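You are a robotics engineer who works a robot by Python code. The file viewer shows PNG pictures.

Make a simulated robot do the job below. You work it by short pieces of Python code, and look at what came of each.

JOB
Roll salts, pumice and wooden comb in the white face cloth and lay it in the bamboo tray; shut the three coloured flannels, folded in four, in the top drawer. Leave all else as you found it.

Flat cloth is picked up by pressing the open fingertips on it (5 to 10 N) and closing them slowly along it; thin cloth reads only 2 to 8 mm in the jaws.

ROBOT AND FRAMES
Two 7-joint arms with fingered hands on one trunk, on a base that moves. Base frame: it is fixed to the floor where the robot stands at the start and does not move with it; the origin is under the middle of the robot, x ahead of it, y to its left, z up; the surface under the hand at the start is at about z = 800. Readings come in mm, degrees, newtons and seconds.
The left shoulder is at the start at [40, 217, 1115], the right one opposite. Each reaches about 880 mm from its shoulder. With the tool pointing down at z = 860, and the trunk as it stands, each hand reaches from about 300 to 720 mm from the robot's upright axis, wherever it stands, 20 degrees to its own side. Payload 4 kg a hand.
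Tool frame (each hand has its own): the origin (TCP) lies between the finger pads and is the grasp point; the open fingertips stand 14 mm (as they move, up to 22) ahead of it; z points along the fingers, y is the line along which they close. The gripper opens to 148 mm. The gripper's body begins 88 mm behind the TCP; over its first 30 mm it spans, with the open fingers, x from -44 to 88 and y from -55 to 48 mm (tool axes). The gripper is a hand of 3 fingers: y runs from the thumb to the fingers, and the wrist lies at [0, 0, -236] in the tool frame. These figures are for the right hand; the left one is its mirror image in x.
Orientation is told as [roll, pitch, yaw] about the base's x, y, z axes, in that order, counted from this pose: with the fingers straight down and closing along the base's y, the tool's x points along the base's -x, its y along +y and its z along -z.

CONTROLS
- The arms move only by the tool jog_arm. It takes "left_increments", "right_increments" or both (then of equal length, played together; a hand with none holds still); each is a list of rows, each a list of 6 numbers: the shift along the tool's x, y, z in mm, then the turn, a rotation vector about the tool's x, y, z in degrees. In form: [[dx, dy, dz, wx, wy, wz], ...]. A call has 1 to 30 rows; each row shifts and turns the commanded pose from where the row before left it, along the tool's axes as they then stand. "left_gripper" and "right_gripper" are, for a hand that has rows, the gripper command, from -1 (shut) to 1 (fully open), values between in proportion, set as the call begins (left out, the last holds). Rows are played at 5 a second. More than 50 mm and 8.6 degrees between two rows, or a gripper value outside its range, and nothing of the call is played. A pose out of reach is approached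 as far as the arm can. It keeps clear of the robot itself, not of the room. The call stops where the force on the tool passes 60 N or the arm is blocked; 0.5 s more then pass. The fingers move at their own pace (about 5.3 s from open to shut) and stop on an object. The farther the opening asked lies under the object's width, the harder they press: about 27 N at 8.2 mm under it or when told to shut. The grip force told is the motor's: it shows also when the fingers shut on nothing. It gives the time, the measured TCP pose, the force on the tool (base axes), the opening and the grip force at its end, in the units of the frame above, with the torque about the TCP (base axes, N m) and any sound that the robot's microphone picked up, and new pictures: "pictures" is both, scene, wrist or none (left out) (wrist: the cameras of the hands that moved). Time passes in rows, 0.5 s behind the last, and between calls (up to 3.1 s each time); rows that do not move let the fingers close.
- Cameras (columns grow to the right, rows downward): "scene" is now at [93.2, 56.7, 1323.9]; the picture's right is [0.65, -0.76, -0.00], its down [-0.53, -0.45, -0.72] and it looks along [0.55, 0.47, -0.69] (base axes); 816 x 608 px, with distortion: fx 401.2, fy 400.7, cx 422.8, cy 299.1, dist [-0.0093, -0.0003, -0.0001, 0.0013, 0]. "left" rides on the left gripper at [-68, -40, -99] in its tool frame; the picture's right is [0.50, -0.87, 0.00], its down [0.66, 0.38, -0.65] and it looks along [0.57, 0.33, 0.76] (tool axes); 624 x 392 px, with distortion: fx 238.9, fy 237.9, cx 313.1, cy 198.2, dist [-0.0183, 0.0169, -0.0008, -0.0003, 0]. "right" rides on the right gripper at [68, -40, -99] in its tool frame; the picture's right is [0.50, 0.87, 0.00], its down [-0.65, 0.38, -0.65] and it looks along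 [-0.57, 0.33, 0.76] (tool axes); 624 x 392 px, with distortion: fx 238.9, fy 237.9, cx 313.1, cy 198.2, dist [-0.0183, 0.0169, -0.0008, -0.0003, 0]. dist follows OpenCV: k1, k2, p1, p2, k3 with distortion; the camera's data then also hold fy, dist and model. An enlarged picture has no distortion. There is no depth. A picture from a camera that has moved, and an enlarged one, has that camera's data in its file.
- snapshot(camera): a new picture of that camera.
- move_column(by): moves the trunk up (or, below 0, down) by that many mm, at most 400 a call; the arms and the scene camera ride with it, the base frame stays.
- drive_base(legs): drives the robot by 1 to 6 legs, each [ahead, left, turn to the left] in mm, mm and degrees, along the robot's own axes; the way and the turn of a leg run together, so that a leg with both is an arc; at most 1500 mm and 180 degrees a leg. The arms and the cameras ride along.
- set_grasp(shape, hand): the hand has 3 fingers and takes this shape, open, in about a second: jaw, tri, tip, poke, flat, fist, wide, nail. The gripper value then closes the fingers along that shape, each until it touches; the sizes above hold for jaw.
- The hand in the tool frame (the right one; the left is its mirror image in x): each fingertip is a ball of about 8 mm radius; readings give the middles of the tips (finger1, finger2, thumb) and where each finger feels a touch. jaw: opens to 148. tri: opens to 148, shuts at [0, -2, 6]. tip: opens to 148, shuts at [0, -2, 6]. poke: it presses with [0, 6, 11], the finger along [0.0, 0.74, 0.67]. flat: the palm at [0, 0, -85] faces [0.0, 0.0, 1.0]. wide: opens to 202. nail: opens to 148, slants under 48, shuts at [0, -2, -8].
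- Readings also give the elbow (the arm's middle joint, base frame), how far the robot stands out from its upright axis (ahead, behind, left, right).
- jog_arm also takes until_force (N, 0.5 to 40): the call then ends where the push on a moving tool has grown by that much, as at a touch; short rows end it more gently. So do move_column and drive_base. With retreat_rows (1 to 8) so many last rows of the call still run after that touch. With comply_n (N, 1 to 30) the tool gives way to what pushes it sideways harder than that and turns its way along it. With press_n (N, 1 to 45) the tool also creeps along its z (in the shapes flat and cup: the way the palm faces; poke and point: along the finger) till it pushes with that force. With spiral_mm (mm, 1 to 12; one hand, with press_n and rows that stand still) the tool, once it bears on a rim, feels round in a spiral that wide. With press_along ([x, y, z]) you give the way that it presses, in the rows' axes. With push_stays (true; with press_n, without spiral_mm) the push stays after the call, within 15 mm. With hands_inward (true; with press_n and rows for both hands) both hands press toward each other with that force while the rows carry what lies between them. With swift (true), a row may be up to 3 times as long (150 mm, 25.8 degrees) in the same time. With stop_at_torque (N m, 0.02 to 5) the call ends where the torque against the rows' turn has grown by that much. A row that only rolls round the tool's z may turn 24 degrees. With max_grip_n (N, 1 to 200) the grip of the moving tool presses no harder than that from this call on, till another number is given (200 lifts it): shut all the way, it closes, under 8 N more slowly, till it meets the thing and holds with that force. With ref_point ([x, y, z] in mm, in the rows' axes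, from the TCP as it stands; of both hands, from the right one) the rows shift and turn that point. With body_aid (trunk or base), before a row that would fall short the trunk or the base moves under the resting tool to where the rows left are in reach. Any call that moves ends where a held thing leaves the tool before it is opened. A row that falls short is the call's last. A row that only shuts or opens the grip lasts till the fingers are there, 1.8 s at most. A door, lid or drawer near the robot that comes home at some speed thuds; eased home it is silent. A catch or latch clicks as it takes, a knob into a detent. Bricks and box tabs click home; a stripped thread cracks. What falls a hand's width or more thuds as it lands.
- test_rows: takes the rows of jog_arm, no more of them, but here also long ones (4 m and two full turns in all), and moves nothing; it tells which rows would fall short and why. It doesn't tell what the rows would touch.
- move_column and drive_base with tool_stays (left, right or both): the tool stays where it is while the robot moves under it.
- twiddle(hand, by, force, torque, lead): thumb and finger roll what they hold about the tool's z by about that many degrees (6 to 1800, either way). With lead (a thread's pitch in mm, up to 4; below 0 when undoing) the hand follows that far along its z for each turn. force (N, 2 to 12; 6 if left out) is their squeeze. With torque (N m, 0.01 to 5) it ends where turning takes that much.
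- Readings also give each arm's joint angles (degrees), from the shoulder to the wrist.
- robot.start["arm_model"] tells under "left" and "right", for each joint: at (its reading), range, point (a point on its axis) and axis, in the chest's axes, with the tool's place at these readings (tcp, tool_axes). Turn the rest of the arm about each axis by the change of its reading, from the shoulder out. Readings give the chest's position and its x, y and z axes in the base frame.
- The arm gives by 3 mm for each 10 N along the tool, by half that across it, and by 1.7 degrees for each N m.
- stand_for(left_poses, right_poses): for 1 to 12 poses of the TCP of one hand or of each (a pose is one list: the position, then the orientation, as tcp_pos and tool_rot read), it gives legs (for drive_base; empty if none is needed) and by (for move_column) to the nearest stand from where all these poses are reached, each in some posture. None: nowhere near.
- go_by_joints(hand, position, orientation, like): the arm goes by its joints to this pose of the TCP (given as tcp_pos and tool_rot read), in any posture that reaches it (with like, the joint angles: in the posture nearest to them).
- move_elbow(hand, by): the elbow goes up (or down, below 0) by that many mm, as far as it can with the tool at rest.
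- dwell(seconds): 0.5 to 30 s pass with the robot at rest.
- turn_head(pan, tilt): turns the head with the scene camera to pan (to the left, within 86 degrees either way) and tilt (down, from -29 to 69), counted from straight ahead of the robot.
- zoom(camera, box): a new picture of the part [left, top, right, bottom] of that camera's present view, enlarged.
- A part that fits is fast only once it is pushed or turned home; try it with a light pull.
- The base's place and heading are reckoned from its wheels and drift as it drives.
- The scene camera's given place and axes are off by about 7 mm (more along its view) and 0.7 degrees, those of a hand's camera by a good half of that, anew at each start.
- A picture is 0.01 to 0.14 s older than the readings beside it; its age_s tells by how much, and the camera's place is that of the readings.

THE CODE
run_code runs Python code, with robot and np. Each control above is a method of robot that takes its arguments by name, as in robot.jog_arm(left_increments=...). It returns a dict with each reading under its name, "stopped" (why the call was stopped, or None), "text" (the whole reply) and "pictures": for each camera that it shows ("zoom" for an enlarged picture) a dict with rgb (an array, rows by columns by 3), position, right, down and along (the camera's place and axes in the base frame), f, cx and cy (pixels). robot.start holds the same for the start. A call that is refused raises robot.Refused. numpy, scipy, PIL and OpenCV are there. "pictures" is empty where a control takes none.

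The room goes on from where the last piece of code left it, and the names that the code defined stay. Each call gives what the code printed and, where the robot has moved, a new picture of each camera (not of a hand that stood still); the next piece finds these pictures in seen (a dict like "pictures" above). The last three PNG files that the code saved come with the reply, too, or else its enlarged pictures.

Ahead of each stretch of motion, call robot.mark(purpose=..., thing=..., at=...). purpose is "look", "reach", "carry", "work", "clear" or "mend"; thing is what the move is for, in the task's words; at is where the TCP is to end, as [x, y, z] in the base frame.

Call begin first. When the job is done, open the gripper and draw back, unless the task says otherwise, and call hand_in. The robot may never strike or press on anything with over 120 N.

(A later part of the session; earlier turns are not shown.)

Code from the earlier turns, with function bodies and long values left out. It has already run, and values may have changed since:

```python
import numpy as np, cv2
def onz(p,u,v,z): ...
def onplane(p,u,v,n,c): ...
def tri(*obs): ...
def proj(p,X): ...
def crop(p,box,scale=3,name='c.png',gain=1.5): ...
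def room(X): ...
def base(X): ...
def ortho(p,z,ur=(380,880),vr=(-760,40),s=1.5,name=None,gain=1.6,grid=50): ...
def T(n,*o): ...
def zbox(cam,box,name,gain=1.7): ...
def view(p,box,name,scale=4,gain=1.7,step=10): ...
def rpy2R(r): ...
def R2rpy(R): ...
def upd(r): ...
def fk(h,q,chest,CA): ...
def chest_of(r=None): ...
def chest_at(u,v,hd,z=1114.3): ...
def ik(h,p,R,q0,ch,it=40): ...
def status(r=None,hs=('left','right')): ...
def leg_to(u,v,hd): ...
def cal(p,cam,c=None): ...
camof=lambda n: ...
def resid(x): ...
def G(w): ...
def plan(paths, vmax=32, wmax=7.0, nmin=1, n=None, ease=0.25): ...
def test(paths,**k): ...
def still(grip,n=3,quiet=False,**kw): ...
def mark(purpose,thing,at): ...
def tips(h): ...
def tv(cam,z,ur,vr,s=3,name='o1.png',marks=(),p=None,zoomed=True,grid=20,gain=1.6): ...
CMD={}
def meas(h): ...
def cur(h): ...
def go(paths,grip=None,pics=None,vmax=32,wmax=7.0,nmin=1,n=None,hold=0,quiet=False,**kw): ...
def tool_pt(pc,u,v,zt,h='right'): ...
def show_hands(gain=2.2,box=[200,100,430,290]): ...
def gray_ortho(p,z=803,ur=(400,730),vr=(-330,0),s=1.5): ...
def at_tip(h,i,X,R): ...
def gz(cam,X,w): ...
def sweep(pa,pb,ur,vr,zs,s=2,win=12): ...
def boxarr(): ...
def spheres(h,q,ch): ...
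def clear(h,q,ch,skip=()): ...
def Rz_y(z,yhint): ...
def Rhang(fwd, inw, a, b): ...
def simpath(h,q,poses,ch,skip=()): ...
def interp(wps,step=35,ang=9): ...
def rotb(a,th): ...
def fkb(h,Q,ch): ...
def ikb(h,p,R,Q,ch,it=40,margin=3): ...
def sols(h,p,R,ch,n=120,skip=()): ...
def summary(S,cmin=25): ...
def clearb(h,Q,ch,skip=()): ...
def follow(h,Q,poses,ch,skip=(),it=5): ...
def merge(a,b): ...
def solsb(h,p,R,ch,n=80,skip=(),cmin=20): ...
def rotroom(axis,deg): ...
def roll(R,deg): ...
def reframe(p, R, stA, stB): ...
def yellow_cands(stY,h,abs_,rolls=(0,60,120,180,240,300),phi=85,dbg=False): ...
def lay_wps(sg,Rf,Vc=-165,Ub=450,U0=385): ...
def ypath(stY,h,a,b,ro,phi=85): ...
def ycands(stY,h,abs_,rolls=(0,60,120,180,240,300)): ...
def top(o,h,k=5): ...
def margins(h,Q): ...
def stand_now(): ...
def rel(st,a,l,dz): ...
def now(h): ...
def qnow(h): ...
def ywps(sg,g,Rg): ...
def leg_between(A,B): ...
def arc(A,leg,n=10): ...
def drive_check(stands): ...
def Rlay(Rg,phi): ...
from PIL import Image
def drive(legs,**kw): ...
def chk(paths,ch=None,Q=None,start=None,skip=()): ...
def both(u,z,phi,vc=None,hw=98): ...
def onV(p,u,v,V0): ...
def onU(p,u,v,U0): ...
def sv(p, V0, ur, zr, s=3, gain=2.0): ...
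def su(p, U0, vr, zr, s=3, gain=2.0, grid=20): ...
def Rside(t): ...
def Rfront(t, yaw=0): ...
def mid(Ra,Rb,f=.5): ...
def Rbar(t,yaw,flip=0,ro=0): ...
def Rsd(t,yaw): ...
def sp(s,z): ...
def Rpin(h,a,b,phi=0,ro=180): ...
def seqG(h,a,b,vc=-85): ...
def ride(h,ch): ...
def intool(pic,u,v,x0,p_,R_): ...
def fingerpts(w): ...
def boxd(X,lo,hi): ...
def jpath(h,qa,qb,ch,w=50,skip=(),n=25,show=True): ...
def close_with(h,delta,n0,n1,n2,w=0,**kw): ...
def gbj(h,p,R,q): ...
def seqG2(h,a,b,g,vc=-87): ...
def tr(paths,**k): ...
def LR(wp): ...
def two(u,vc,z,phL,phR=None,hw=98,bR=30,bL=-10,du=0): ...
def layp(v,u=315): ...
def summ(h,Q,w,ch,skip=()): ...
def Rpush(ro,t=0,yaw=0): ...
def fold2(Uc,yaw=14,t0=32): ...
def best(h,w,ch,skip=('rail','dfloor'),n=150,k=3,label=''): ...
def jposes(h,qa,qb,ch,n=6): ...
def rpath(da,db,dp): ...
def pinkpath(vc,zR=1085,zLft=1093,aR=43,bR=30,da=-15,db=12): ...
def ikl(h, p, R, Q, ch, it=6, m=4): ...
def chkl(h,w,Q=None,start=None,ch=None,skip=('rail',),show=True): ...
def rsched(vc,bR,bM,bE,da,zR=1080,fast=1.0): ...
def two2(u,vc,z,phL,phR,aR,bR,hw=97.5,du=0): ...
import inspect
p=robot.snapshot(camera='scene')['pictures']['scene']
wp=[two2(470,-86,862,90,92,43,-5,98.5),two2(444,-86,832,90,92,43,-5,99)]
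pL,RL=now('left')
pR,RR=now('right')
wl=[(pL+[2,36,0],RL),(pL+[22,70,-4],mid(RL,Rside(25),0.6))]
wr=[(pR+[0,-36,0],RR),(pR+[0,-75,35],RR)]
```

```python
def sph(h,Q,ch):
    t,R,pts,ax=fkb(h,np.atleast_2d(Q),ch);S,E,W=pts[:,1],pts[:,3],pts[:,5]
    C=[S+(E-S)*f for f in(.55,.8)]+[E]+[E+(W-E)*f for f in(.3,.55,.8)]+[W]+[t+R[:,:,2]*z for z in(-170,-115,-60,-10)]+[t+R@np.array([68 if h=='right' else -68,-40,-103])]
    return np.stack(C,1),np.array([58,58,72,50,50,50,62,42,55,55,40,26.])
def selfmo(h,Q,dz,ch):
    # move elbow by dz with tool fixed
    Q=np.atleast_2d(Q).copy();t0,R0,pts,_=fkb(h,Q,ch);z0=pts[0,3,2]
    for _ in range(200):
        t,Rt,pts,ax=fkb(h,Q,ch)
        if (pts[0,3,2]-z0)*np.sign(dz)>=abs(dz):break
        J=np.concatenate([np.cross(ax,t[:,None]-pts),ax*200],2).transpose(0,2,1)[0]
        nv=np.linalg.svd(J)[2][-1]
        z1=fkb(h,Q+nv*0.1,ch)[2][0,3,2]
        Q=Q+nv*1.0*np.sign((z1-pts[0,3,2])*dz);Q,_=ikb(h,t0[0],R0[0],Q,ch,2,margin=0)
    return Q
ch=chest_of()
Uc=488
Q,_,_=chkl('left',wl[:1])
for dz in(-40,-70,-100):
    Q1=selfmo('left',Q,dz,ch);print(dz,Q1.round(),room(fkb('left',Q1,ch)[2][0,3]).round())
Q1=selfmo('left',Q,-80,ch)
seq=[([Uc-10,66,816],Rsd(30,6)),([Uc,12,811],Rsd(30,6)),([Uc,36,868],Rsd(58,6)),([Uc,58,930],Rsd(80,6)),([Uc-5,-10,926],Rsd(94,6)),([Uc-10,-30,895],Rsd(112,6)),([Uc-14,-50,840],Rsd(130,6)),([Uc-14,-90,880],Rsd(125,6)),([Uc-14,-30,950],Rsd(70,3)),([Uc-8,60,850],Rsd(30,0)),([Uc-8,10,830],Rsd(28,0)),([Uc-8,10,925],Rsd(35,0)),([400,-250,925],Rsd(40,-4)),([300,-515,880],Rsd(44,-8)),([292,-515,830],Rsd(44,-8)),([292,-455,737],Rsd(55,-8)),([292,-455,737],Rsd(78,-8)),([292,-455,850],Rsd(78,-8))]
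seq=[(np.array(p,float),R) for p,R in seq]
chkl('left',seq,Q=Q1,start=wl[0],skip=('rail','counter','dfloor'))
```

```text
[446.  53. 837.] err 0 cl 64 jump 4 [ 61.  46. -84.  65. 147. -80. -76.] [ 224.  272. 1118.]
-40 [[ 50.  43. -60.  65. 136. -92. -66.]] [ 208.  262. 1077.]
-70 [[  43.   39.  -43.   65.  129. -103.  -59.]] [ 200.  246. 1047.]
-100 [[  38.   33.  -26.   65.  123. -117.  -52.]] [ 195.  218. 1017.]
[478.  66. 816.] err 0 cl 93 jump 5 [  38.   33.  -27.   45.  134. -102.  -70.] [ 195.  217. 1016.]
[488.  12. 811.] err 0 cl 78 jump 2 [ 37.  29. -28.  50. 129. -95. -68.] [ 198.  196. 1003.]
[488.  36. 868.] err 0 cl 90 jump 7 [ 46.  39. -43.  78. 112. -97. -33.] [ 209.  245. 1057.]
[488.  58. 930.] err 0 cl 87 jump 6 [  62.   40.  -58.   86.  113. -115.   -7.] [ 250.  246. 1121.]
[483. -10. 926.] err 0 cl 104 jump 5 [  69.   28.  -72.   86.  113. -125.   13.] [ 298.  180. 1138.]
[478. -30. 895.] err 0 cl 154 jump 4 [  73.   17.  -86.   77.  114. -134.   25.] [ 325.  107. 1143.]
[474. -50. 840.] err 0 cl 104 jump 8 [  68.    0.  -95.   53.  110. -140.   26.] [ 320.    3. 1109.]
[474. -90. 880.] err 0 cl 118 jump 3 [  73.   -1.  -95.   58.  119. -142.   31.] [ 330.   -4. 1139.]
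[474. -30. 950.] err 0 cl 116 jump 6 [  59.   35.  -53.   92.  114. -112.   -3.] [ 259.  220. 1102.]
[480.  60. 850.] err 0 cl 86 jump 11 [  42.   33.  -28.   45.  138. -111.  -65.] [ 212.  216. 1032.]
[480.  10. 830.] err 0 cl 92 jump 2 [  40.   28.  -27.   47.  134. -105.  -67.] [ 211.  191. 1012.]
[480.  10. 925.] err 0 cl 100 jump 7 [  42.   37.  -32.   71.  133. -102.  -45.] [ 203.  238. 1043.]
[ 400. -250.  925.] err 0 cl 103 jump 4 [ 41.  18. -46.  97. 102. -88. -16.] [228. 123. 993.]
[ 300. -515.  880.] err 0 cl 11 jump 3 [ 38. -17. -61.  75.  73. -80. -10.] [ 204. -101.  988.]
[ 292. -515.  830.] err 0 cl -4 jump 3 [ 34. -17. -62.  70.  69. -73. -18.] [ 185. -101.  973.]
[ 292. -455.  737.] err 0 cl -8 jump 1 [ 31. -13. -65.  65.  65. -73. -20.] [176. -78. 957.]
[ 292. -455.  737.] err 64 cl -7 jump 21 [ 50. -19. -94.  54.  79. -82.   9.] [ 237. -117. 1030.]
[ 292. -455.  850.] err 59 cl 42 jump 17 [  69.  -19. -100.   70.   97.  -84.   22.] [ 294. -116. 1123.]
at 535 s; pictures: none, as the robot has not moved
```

```python
Qp,_,_=chkl('left',seq[:12],Q=Q1,start=wl[0],skip=('rail','counter','dfloor'),show=False)
ch0=chest_of()
def ride(h,Q,ch):
    t,R,_,_=fkb(h,np.atleast_2d(Q),ch);return room(t[0]),R[0]
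place=[(np.array(p,float),R) for p,R in [([296,-515,900],Rsd(44,-6)),([292,-515,830],Rsd(44,-6)),([292,-455,737],Rsd(55,-6)),([292,-455,737],Rsd(76,-6)),([292,-455,850],Rsd(76,-6))]]
for st in [(-53,-188,0),(-130,-188,0),(-130,-188,-12),(-130,-160,-20),(-150,-130,-25),(-150,-170,-25),(-150,-150,-32)]:
    for z in (1248,1180,1120):
        c=chest_at(*st,z);s0=ride('left',Qp,c)
        s1=(s0[0]*[1,1,0]+[0,0,925],s0[1])
        Qa,_,_=chkl('left',[s1],Q=Qp,start=s0,ch=c,show=False)
        Qe,E,C=chkl('left',place,Q=Qa,start=s1,ch=c,skip=('rail','dfloor'),show=False)
        print(st,z,s0[0].round(),'err',E,'cl',C,Qe.round())
```

```text
(-53, -188, 0) 1248 [487.   8. 928.] err 44 cl -12 [[ 61. -19. -90.  73.  90. -92.  23.]]
(-53, -188, 0) 1180 [487.   8. 860.] err 8 cl 14 [[ 71. -19. -90.  79. 100. -94.  30.]]
(-53, -188, 0) 1120 [487.   8. 800.] err 1 cl 14 [[ 82. -19. -90.  82. 109. -92.  32.]]
(-130, -188, 0) 1248 [410.   8. 928.] err 75 cl 14 [[ 57. -19. -74.  58.  83. -98.   9.]]
(-130, -188, 0) 1180 [410.   8. 860.] err 56 cl 14 [[ 77. -19. -93.  62. 106. -86.  13.]]
(-130, -188, 0) 1120 [410.   8. 800.] err 37 cl 14 [[ 80. -19. -85.  65. 109. -95.  17.]]
(-130, -188, -12) 1248 [ 439. -109.  928.] err 0 cl 14 [[  49.  -12.  -58.   70.   78. -112.   15.]]
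(-130, -188, -12) 1180 [ 439. -109.  860.] err 0 cl 14 [[  59.   -9.  -65.   76.   93. -115.   26.]]
(-130, -188, -12) 1120 [ 439. -109.  800.] err 0 cl 14 [[  70.   -7.  -70.   78.  104. -114.   32.]]
(-130, -160, -20) 1248 [ 444. -161.  928.] err 0 cl 14 [[  49.   -7.  -56.   72.   78. -113.   20.]]
(-130, -160, -20) 1180 [ 444. -161.  860.] err 0 cl 14 [[  59.   -4.  -63.   78.   92. -116.   31.]]
(-130, -160, -20) 1120 [ 444. -161.  800.] err 0 cl 14 [[  70.   -2.  -68.   80.  104. -114.   37.]]
(-150, -130, -25) 1248 [ 422. -181.  928.] err 0 cl 14 [[  52.   -6.  -53.   65.   77. -109.   16.]]
(-150, -130, -25) 1180 [ 422. -181.  860.] err 0 cl 14 [[  61.   -3.  -60.   71.   90. -114.   27.]]
(-150, -130, -25) 1120 [ 422. -181.  800.] err 0 cl 14 [[  70.   -1.  -65.   74.  102. -114.   34.]]
(-150, -170, -25) 1248 [ 422. -221.  928.] err 0 cl 14 [[  49.    0.  -54.   76.   81. -113.   22.]]
(-150, -170, -25) 1180 [ 422. -221.  860.] err 0 cl 14 [[  60.    4.  -61.   82.   95. -116.   32.]]
(-150, -170, -25) 1120 [ 422. -221.  800.] err 0 cl 14 [[  70.    6.  -67.   84.  105. -115.   38.]]
(-150, -150, -32) 1248 [ 412. -270.  928.] err 0 cl 14 [[  48.    6.  -52.   80.   82. -114.   26.]]
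(-150, -150, -32) 1180 [ 412. -270.  860.] err 0 cl 14 [[  59.    9.  -60.   85.   95. -116.   36.]]
(-150, -150, -32) 1120 [ 412. -270.  800.] err 0 cl 14 [[  69.   12.  -66.   88.  105. -115.   42.]]
at 535 s; pictures: none, as the robot has not moved
```

```python
Rh=Rbar(30,12,ro=-120);print([room(Rh[:,i]).round(2) for i in range(3)])
stB=(-140,-150,-20)
chB=chest_at(*stB,1200);chB0=chest_at(*stB,1248)
# left arm sweeps
def sweep(h,w,Q,start,ch):
    Q=np.atleast_2d(Q);out=[]
    w=[start]+list(w)
    for a,b in zip(w[:-1],w[1:]):
        for p,R in interp([a,b],35,9):
            Q,e=ikl(h,p,R,Q,ch);out.append(Q[0])
    return np.array(out)
QA=sweep('left',seq[:12],Q1,wl[0],ch0)
s0=ride('left',Qp,chB0)
QB=sweep('left',place,Qp,s0,chB0)
SA,rad=sph('left',QA,ch0);SB,_=sph('left',QB,chB0)
def armgap(Qr,S,ch):
    C,_=sph('right',Qr,ch)
    D=np.linalg.norm(C[0][None,None]-S[:,:,None],axis=3)-rad[None,:,None]-rad[None,None,:]
    return D.min()
Qr0,_,_=chkl('right',wr,show=False)
res=[]
import itertools,time
t0=time.time()
for P in [(330,-330,860),(300,-330,900),(330,-380,880),(380,-330,900),(280,-300,860),(350,-300,880),(300,-380,850)]:
    for t,yaw in [(45,45),(35,30),(50,60),(30,45)]:
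        for ro in (0,-45,-90,45):
            Rk=roll(Rfront(t,yaw),ro)
            Qk,E,C=chkl('right',[(np.array(P,float),Rk)],Q=Qr0,start=wr[-1],show=False)
            if E>3: continue
            cB=clearb('right',Qk,chB0,('rail',))[0]
            res.append((min(C,cB,armgap(Qk,SA,ch0),armgap(Qk,SB,chB0)),P,t,yaw,ro,C,round(cB),round(armgap(Qk,SA,ch0)),round(armgap(Qk,SB,chB0)),Qk[0].round(),np.abs(Qk-Qr0).max().round()))
res.sort(key=lambda r:-r[0])
for r in res[:14]:print(r[1:])
print(time.time()-t0)
```

```text
[array([-0.3, -0.6, -0.7]), array([-0.4,  0.8, -0.5]), array([ 0.8,  0.2, -0.5])]
((300, -380, 850), 35, 30, 45, 34, 35, 214, 57, array([ -23.,    6.,   13.,  135., -160.,   78.,  168.]), np.float64(74.0))
((280, -300, 860), 30, 45, 45, 49, 53, 183, 34, array([ -24.,   14.,   -1.,  135., -152.,   70.,  168.]), np.float64(74.0))
((280, -300, 860), 30, 45, 0, 34, 44, 183, 34, array([ -20.,   35.,  -19.,  135., -159.,   48.,  156.]), np.float64(66.0))
((300, -330, 900), 30, 45, 45, 36, 78, 163, 29, array([ -18.,   15.,    6.,  138., -151.,   81.,  168.]), np.float64(74.0))
((300, -380, 850), 30, 45, 45, 26, 99, 214, 58, array([ -24.,   28.,    4.,  127., -132.,   59.,  168.]), np.float64(74.0))
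((330, -380, 880), 30, 45, 45, 25, 125, 181, 39, array([ -17.,   25.,    7.,  128., -138.,   71.,  168.]), np.float64(74.0))
((300, -330, 900), 50, 60, 45, 23, 98, 159, 27, array([   1.,   29.,   -7.,  137., -160.,  110.,  168.]), np.float64(74.0))
((300, -380, 850), 45, 45, 45, 18, 105, 212, 56, array([ -15.,   22.,    5.,  133., -159.,   93.,  168.]), np.float64(74.0))
((300, -330, 900), 30, 45, 0, 17, 75, 163, 29, array([ -16.,   41.,  -15.,  138., -153.,   52.,  159.]), np.float64(65.0))
((300, -380, 850), 35, 30, 0, 17, 80, 214, 57, array([ -25.,   15.,    6.,  135., -160.,   70.,  135.]), np.float64(71.0))
((280, -300, 860), 30, 45, -45, 16, 69, 183, 34, array([ -20.,   35.,  -19.,  135., -159.,   49.,  111.]), np.float64(66.0))
((280, -300, 860), 50, 60, 0, 12, 42, 171, 31, array([   9.,   47.,  -41.,  136., -158.,   75.,  159.]), np.float64(65.0))
((280, -300, 860), 30, 45, -90, 7, 69, 183, 34, array([ -19.,   36.,  -20.,  135., -160.,   48.,   68.]), np.float64(65.0))
((300, -380, 850), 30, 45, 0, 6, 93, 214, 58, array([ -23.,   44.,  -10.,  127., -133.,   38.,  144.]), np.float64(69.0))
3.1736950874328613
at 535 s; pictures: none, as the robot has not moved
```

```python
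wr=[(pR+[0,-36,0],RR),(pR+[-6,-110,30],RR)]
Qk,E,C=chkl('right',wr);print('gap to left sweep',armgap(Qk,SA,ch0))
wl=[(pL+[2,36,0],RL),(pL+[16,62,-2],mid(RL,Rside(25),0.3))]
chkl('left',wl)
mark('clear','pink flannel',pR+[-6,-110,30])
still({'left':22,'right':22},n=4)
go({'left':wl,'right':wr},vmax=18)
tv('scene',810,(380,700),(-300,120),s=2.2,name='o1.png')
```

```text
[ 444. -225.  837.] err 0 cl 61 jump 3 [  44.   26.  -54.   79. -117.   84.   94.] [ 234. -541. 1020.]
[ 438. -299.  867.] err 0 cl 67 jump 2 [  45.   36.  -51.   84. -113.   88.   90.] [ 216. -597. 1043.]
gap to left sweep 65.77281102157838
[446.  53. 837.] err 0 cl 64 jump 4 [ 61.  46. -84.  65. 147. -80. -76.] [ 224.  272. 1118.]
[460.  79. 835.] err 0 cl 68 jump 8 [ 58.  44. -80.  51. 158. -89. -82.] [ 227.  261. 1103.]
t 536.6 stopped: None
left tcp [444.7  16.9 836.6] z [-0.12, -0.67, -0.73] y [-0.13, -0.72, 0.68] F [-0.9  0.1  0.5] w 22.2 gf 0.0 elb [ 227.   267.8 1118. ] q [ 61.  45. -85.  71. 143. -74. -72.]
right tcp [ 444.4 -189.   836.6] z [-0.09, 0.68, -0.73] y [-0.04, 0.73, 0.68] F [ 1.9 -0.6  1.1] w 23.0 gf 0.0 elb [ 239.5 -520.9 1015. ] q [  45.   23.  -55.   80. -120.   82.   99.]
robot [ -53.1 -188.4] hd 0.3 chest z 1248.1 out [590.0, 280.0, 520.0, 410.0]
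t 538.9 stopped: None
left tcp [460.4  78.7 834.6] z [-0.09, -0.76, -0.65] y [-0.08, -0.64, 0.76] F [-1.4 -0.6  0.4] w 22.2 gf 0.1 elb [ 217.3  262.  1093. ] q [ 54.  44. -70.  53. 152. -91. -78.]
right tcp [ 438.1 -299.6  866.4] z [-0.09, 0.68, -0.73] y [-0.04, 0.73, 0.68] F [ 1.6  0.2 -1. ] w 23.0 gf 0.0 elb [ 213.2 -600.9 1043. ] q [  44.   36.  -52.   85. -112.   87.   91.]
robot [ -53.1 -188.4] hd 0.3 chest z 1249.1 out [590.0, 280.0, 520.0, 500.0]
at 539 s; pictures: scene, right, left, o1.png
```

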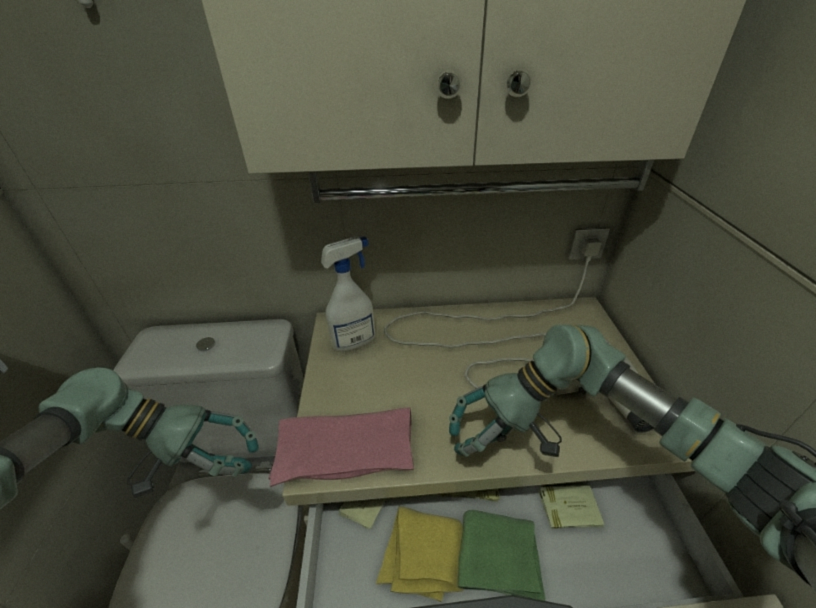

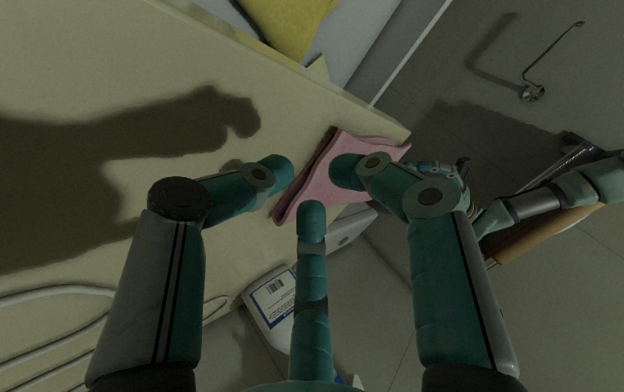

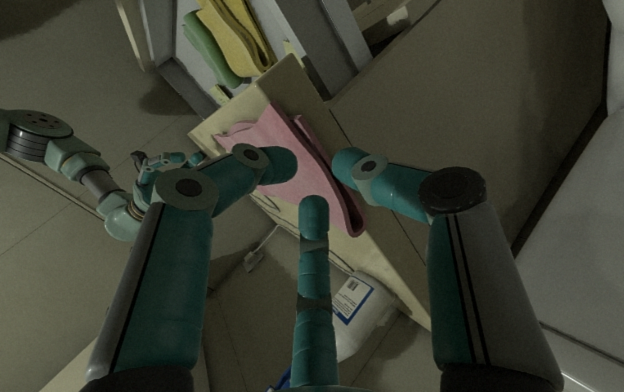

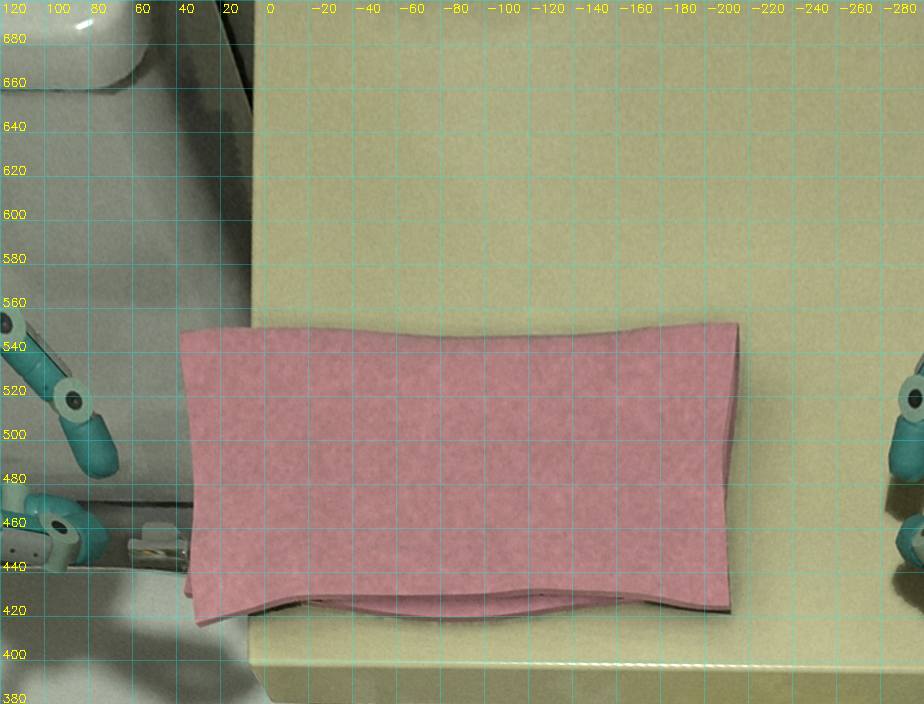

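```python
pl=cal(robot.snapshot(camera='left')['pictures']['left'],'left')
r_=sv(pl,32,(400,580),(770,860))
Uc=488
ch=chest_of()
Q1=selfmo('left',qnow('left'),-60,ch);print(Q1.round(),room(fkb('left',Q1,ch)[2][0,3]).round())
wa=[(np.array([Uc-10,66,816.]),Rsd(30,6)),(np.array([Uc,14,811.]),Rsd(30,6))]
chkl('left',wa,Q=Q1)
chkl('left',wa)
```

```text
[[  41.   35.  -27.   53.  130. -115.  -61.]] [ 202.  226. 1032.]
[478.  66. 816.] err 0 cl 87 jump 4 [  37.   31.  -20.   45.  130. -106.  -68.] [ 195.  208. 1011.]
[488.  14. 811.] err 0 cl 50 jump 2 [  36.   27.  -22.   49.  126. -100.  -66.] [198. 186. 998.]
[478.  66. 816.] err 0 cl 81 jump 4 [ 47.  40. -64.  45. 159. -86. -84.] [ 208.  246. 1059.]
[488.  14. 811.] err 0 cl 50 jump 3 [ 47.  37. -66.  49. 155. -78. -82.] [ 216.  230. 1051.]
at 539 s; pictures: none, as the robot has not moved
```

```python
mark('reach','pink flannel: overhanging end',[Uc,14,811])
r=upd(robot.move_elbow(hand='left',by=-50));CMD.clear();status(r,['left'])
go({'left':wa[:1]},grip={'left':64},vmax=18,hold=2)
pl=cal(robot.snapshot(camera='left')['pictures']['left'],'left')
Image.fromarray(sv(pl,32,(400,580),(770,860),s=5)).save('o1.png')
tv('scene',810,(380,640),(-260,120),s=2.4,name='o2.png')
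print(tips('left'))
```

```text
t 540.5 stopped: None
left tcp [460.1  78.6 834.3] z [-0.09, -0.76, -0.65] y [-0.08, -0.64, 0.76] F [-0.7  0.1  0.8] w 22.2 gf 0.1 elb [ 203.4  235.6 1044. ] q [  43.   37.  -36.   53.  134. -109.  -65.]
robot [ -53.  -188.5] hd 0.3 chest z 1248.9 out [600.0, 280.0, 510.0, 500.0]
t 541.8 stopped: None
left tcp [478.3  65.6 815.8] z [0.09, -0.86, -0.5] y [0.05, -0.5, 0.87] F [-1.8  0.3  1.1] w 63.6 gf 0.1 elb [ 190.8  222.3 1019. ] q [  37.   34.  -29.   47.  136. -100.  -70.]
robot [ -53.1 -188.4] hd 0.3 chest z 1248.9 out [600.0, 280.0, 500.0, 500.0]
[[446.6  47.1 830.1]
 [515.1  54.1 830.3]
 [476.7  80.6 778.3]]
at 542 s; pictures: scene, left, o1.png, o2.png
```

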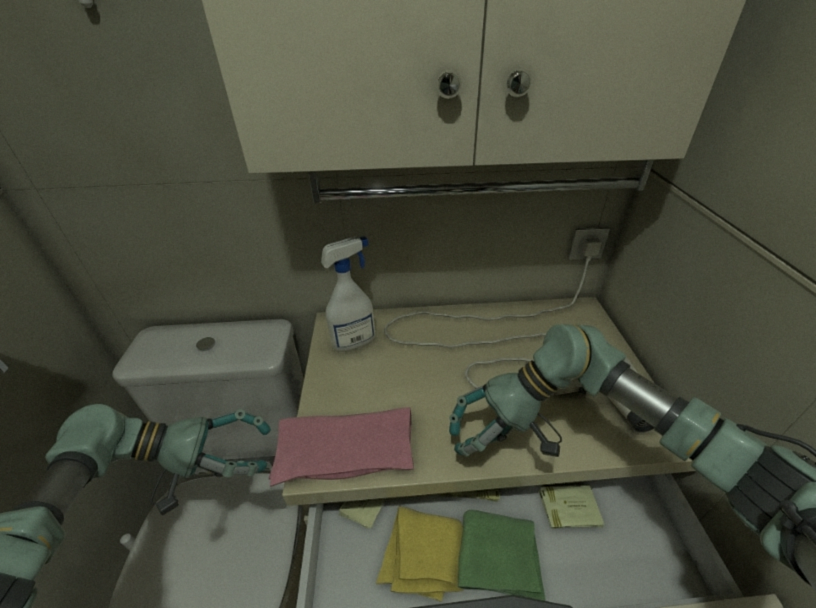

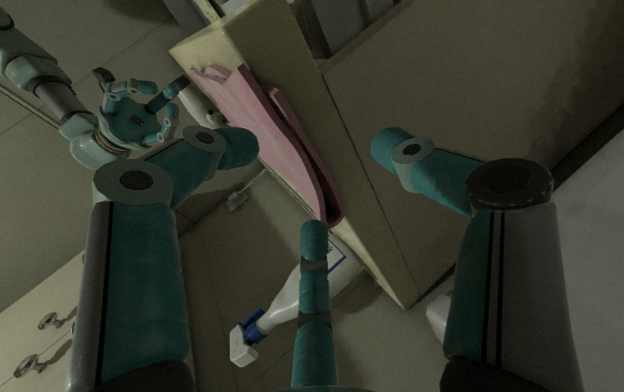

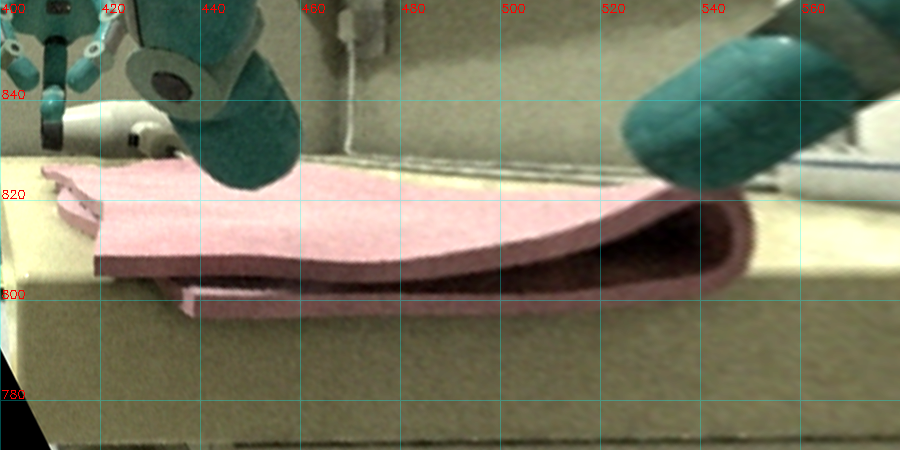

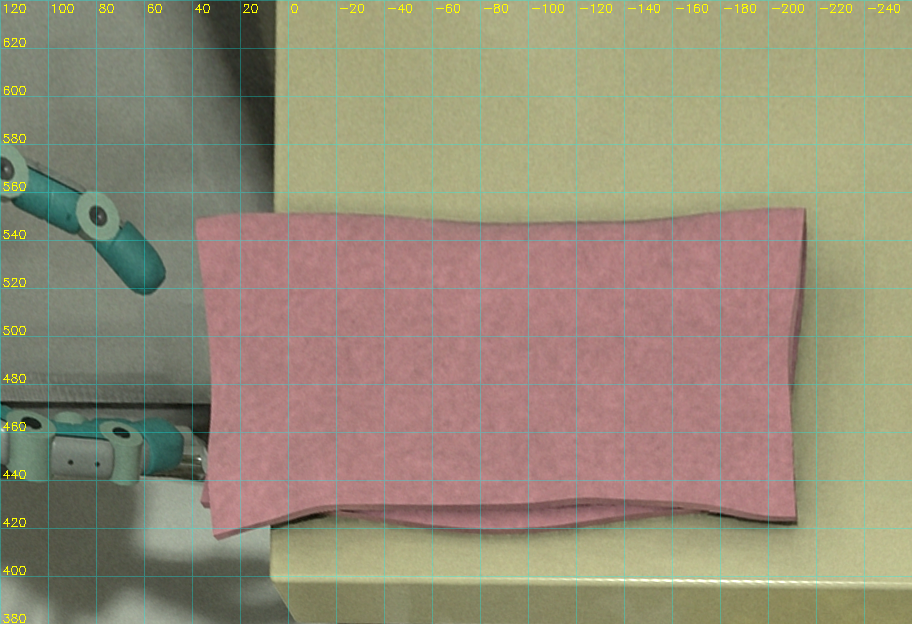

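```python
Uc=490
go({'left':[(np.array([Uc,24,812.]),Rsd(30,6)),(np.array([Uc,12.5,811.]),Rsd(30,6))]},vmax=16,quiet=True)
close_with('left',[0,8,1],5,6,3,max_grip_n=15)
pl=cal(robot.snapshot(camera='left')['pictures']['left'],'left')
Image.fromarray(sv(pl,30,(400,580),(770,860),s=5)).save('o1.png')
tv('scene',810,(380,640),(-260,120),s=2.4,name='o2.png')
print(tips('left'))
```

```text
t 549.5 stopped: None
left tcp [489.5  20.  813.5] z [0.1, -0.86, -0.49] y [0.05, -0.49, 0.87] F [-1.2 -1.1  3.3] w 2.2 gf 15.3 elb [ 194.2  202.9 1008. ] q [ 37.  31. -29.  50. 132. -95. -69.]
robot [ -53.1 -188.6] hd 0.3 chest z 1248.9 out [590.0, 280.0, 470.0, 500.0]
[[485.   12.7 815.1]
 [495.   12.6 814.9]
 [489.7  20.7 798.1]]
at 550 s; pictures: scene, left, o1.png, o2.png
```

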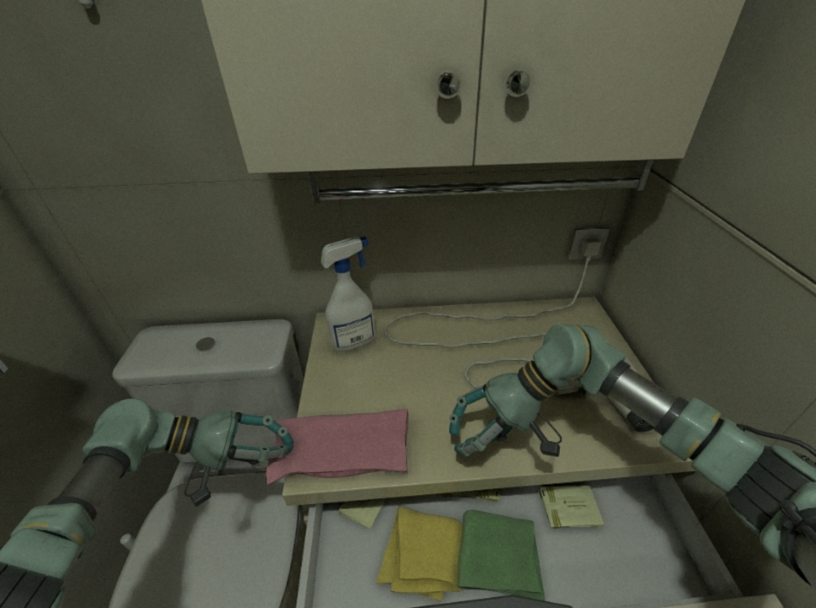

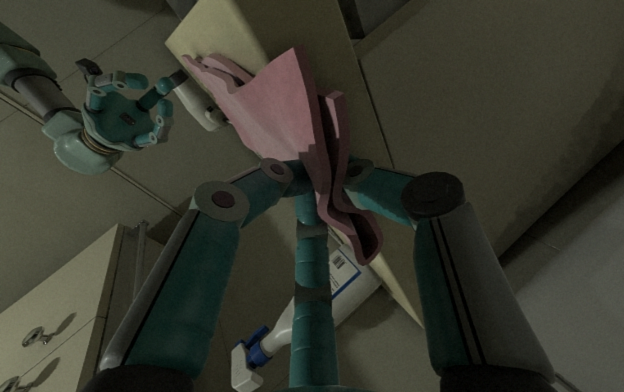

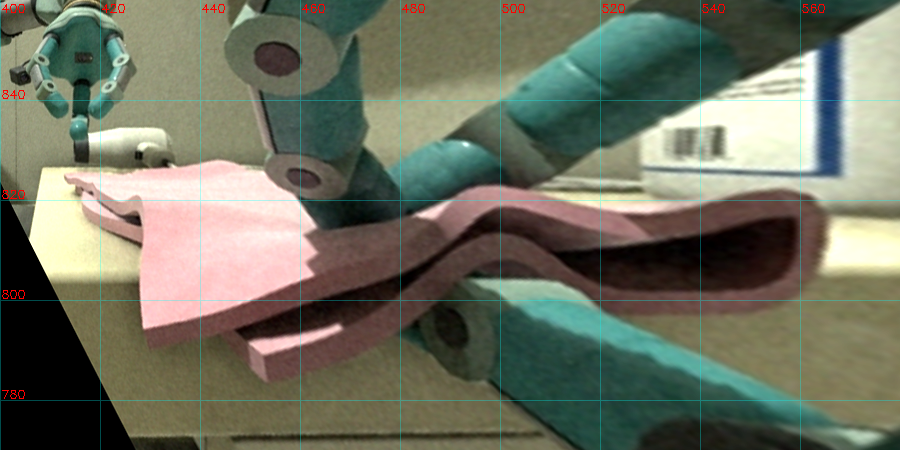

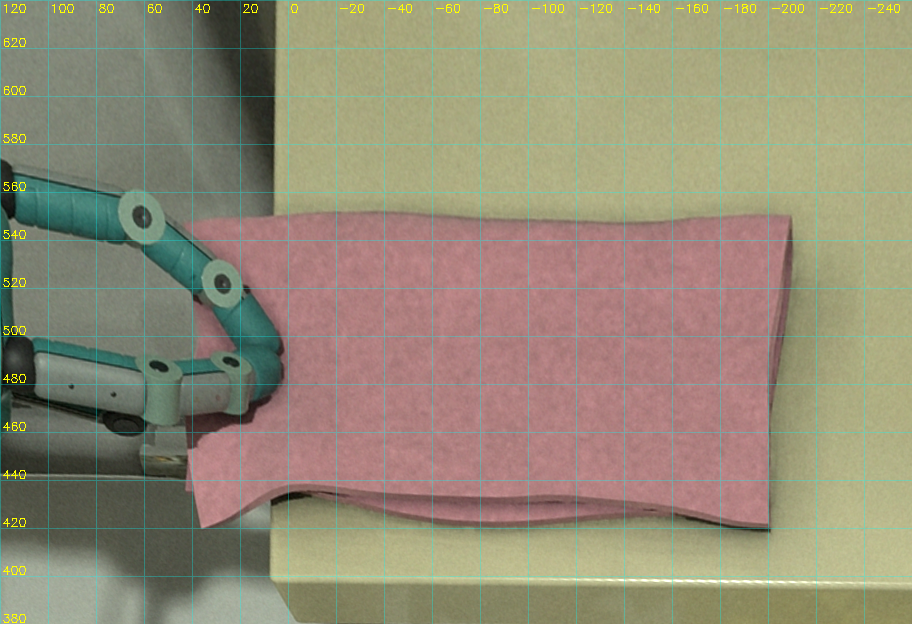

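```python
R30=Rsd(30,6)
def Rt_(t): return rotroom([1,0,0],t-30)@R30
w1=[(np.array([Uc,36,868.]),Rt_(58)),(np.array([Uc,60,930.]),Rt_(80))]
w2=[(np.array([Uc,20,926.]),Rt_(94)),(np.array([Uc,-25,895.]),Rt_(112)),(np.array([Uc,-50,840.]),Rt_(132))]
Q,E,C=chkl('left',w1+w2,skip=('rail','counter'))
tr({'left':w1+w2})
```

```text
[490.  36. 868.] err 0 cl 87 jump 6 [ 45.  40. -44.  79. 110. -93. -36.] [ 204.  249. 1058.]
[490.  60. 930.] err 0 cl 80 jump 5 [  60.   42.  -57.   90.  108. -111.  -11.] [ 240.  254. 1119.]
[490.  20. 926.] err 0 cl 95 jump 6 [  67.   33.  -69.   91.  106. -121.    7.] [ 280.  207. 1132.]
[490. -25. 895.] err 0 cl 148 jump 4 [  70.   19.  -84.   83.  105. -132.   22.] [ 317.  120. 1134.]
[490. -50. 840.] err 0 cl 102 jump 6 [  66.    2.  -95.   59.  100. -139.   25.] [ 316.   10. 1101.]
18 rows: every row is in reach
left
at 550 s; pictures: scene
```

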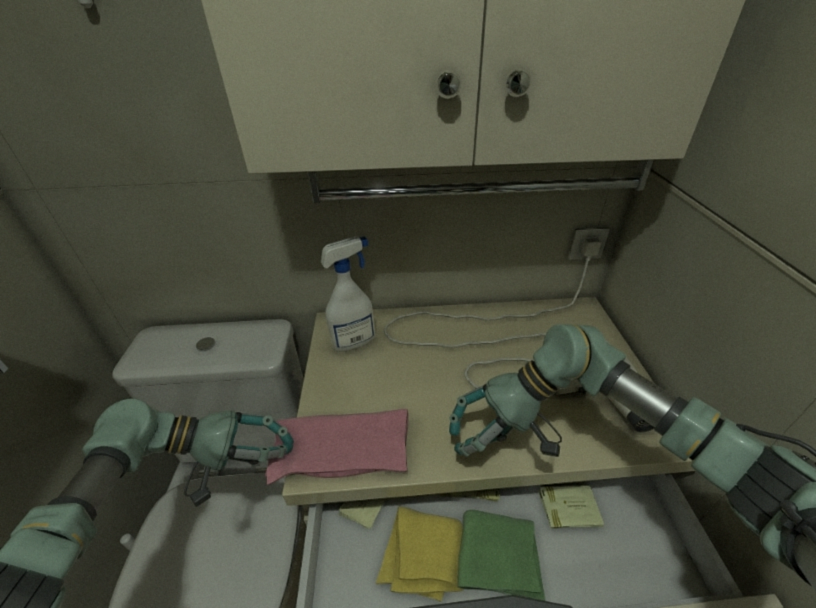

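```python
mark('work','pink flannel: second fold',[Uc,-50,840])
go({'left':w1},vmax=14,wmax=5)
tv('scene',808,(380,640),(-220,160),s=2.4,name='o2.png')
pr=cal(robot.snapshot(camera='right')['pictures']['right'],'right')
zbox('right',[250,90,450,240],'o1.png',1.8)
```

```text
t 552.7 stopped: None
left tcp [490.7  59.7 929.9] z [0.09, -0.17, -0.98] y [0.05, -0.98, 0.17] F [-0.8 -0.2 -0.6] w 1.8 gf 6.7 elb [ 237.6  256.9 1121. ] q [  60.   42.  -57.   92.  108. -111.  -10.]
robot [ -53.1 -188.4] hd 0.3 chest z 1248.9 out [600.0, 280.0, 520.0, 500.0]
Traceback (most recent call last):
  File "code228", line 5, in <module>
    zbox('right',[250,90,450,240],'o1.png',1.8)
    ~~~~^^^^^^^^^^^^^^^^^^^^^^^^^^^^^^^^^^^^^^^
  File "code7", line 4, in zbox
    P[name]=q
    ~^^^^^^
TypeError: 'tuple' object does not support item assignment
at 553 s; pictures: scene, left, o2.png
```

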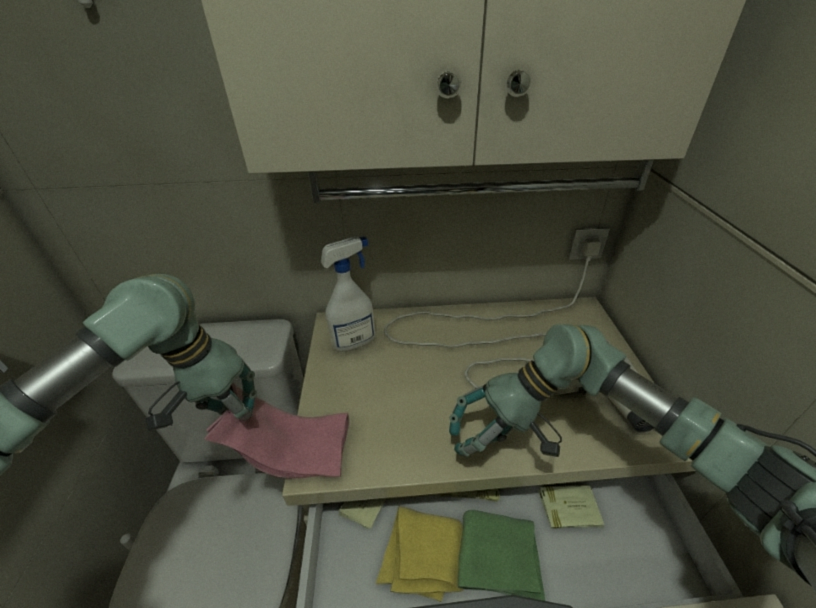

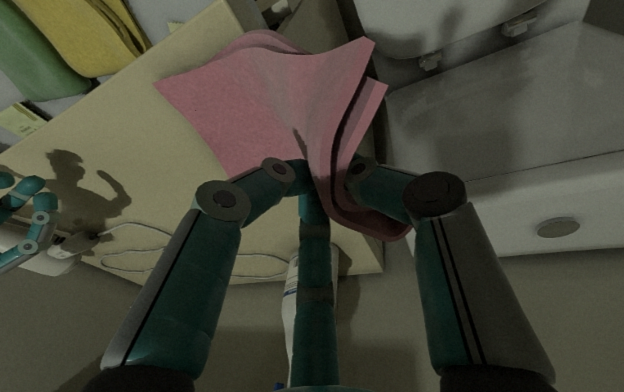

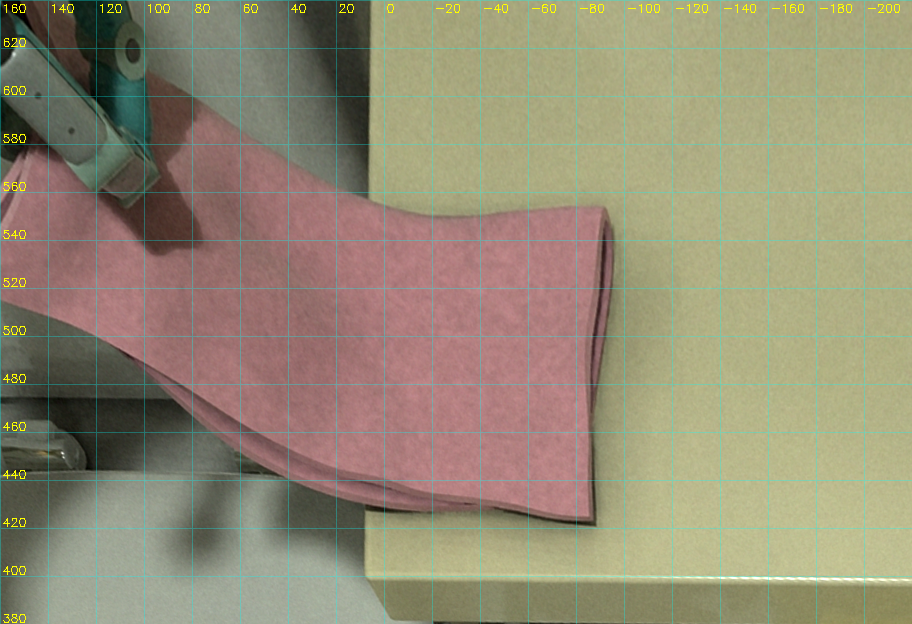

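```python
P={}
E0=np.array([488,-79.]);ax=np.array([0,1.])
w2=[(np.array([Uc,72,929.]),Rt_(81)),(np.array(sp(100,926)),Rt_(94)),(np.array(sp(56,895)),Rt_(112))]
go({'left':w2[:1]},n=3,quiet=True)
go({'left':w2[1:]},vmax=15,wmax=5)
tv('scene',808,(380,640),(-220,160),s=2.4,name='o2.png')
pr=cal(robot.snapshot(camera='right')['pictures']['right'],'right')
zbox('right',[250,90,450,240],'o1',1.8)
```

```text
t 556.1 stopped: None
left tcp [488.2 -23.5 894.8] z [0.09, 0.38, -0.92] y [0.06, -0.93, -0.37] F [-0.6 -0.4 -0.5] w 1.8 gf 6.3 elb [ 317.3  126.6 1140. ] q [  72.   20.  -85.   85.  106. -132.   24.]
robot [ -53.1 -188.4] hd 0.3 chest z 1248.9 out [590.0, 280.0, 380.0, 500.0]
at 556 s; pictures: scene, left, o2.png, o1.png
```

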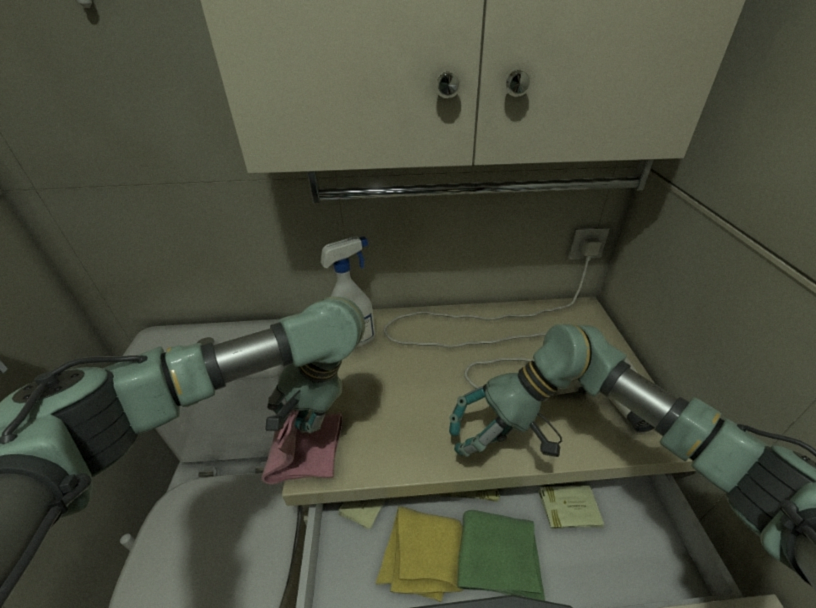

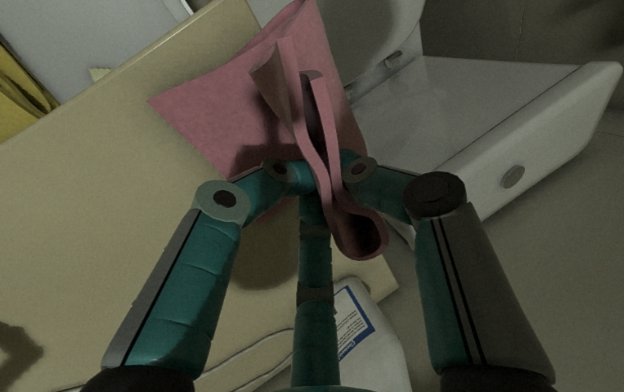

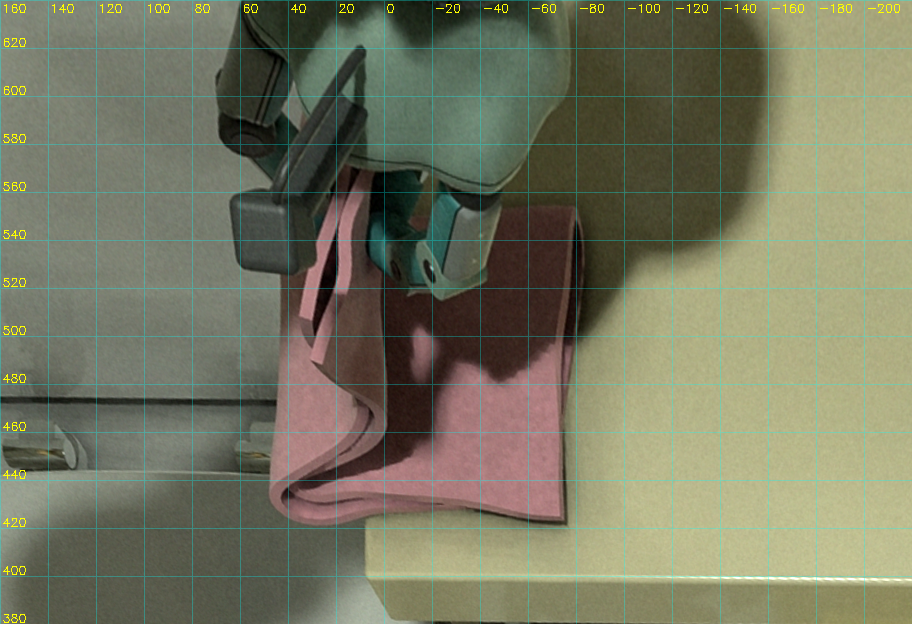

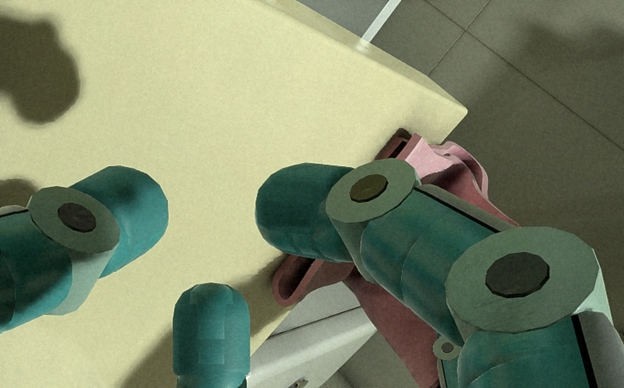

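```python
E0=np.array([488,-77.])
w3=[(np.array(sp(38,862)),Rt_(124)),(np.array(sp(31,840)),Rt_(136))]
chkl('left',w3,skip=('rail','counter'));tr({'left':w3})
go({'left':w3},vmax=12,wmax=5)
tv('scene',815,(380,640),(-220,160),s=2.4,name='o2.png')
pl=cal(robot.snapshot(camera='left')['pictures']['left'],'left')
Image.fromarray(su(pl,428,(-120,80),(780,900))).save('o1.png')
print(tips('left'))
```

```text
[488. -39. 862.] err 0 cl 129 jump 5 [  70.   10.  -92.   72.  104. -136.   26.] [ 324.   61. 1121.]
[488. -46. 840.] err 0 cl 99 jump 6 [  67.   -0.  -98.   57.  102. -140.   26.] [ 316.   -2. 1101.]
5 rows: every row is in reach
left 
t 559.1 stopped: None
left tcp [487.9 -45.7 839.6] z [0.09, 0.72, -0.69] y [0.05, -0.7, -0.71] F [ 0.6 -0.9 -0.8] w 1.7 gf 6.9 elb [ 316.8    5.1 1102. ] q [  67.    1.  -98.   60.  103. -142.   29.]
robot [ -53.  -188.5] hd 0.3 chest z 1248.6 out [590.0, 280.0, 280.0, 500.0]
[[484.8 -44.2 834. ]
 [494.3 -43.7 834.4]
 [488.3 -28.9 845.5]]
at 559 s; pictures: scene, left, o2.png, o1.png
```

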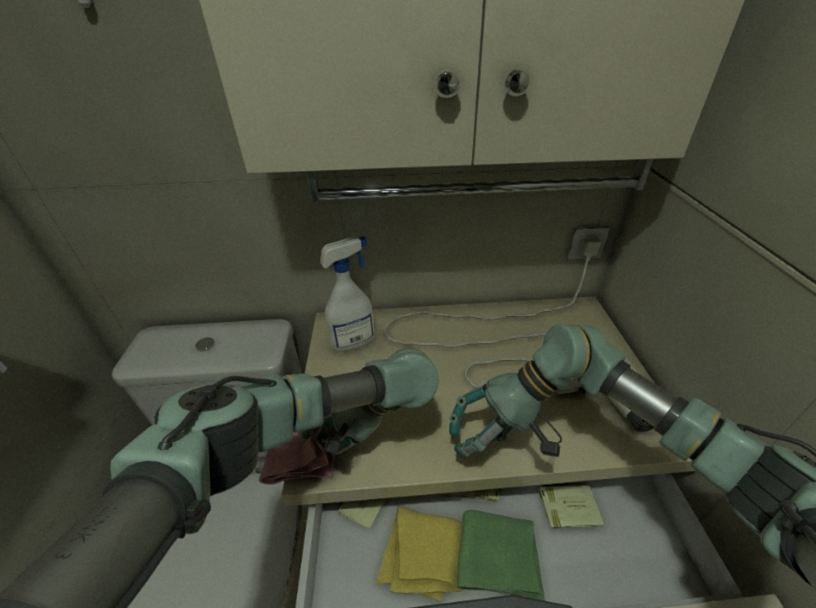

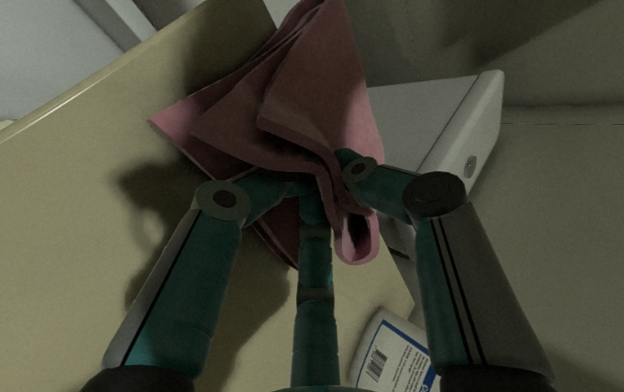

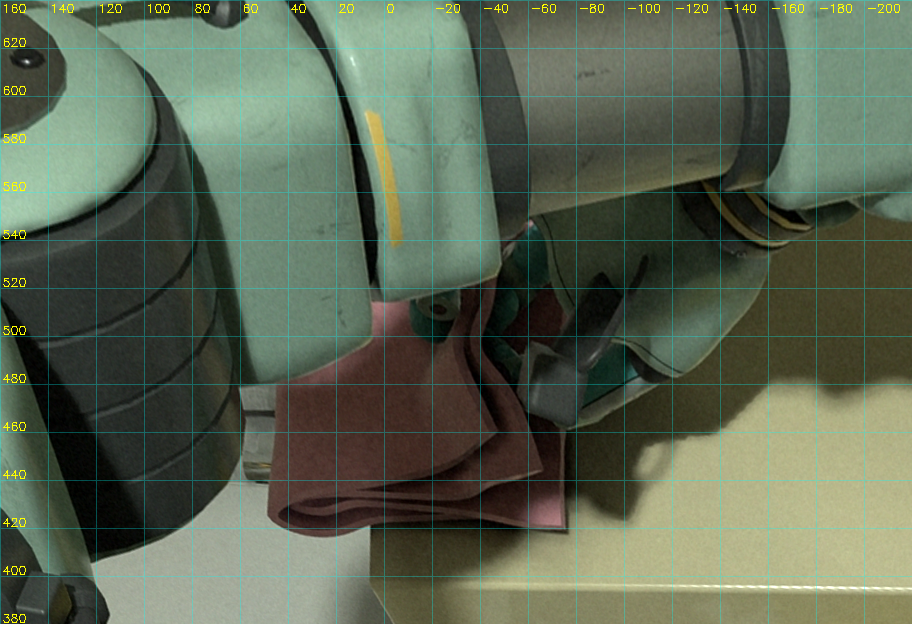

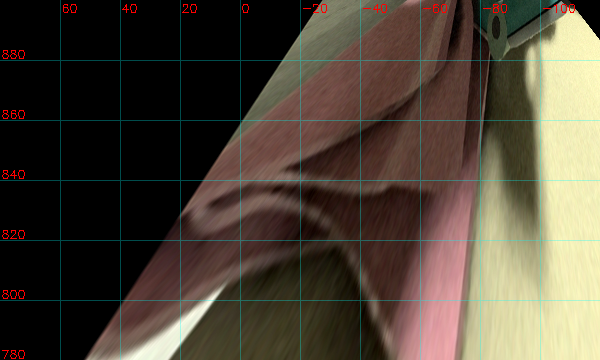

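```python
ps=cal(robot.snapshot(camera='scene')['pictures']['scene'],'scene')
def spx(u,v,z): return proj(ps,base([[u,v,z]]))[0]
for nm,(u,v),(a,b) in [('inner',(445,-65),(191,134)),('outer',(460,-47),(258,121)),('low',(419,-76),(148,120))]:
    x=spx(u,v,815)
    T(nm,(ps,x[0],x[1]),(pl,a,b))
```

```text
inner [428.8 -71.8 842.4] [1.2, 1.2]
outer [437.7 -55.3 851.6] [0.1, 0.1]
low [422.3 -75.1 808.9] [0.3, 0.3]
at 559 s; pictures: none, as the robot has not moved
```

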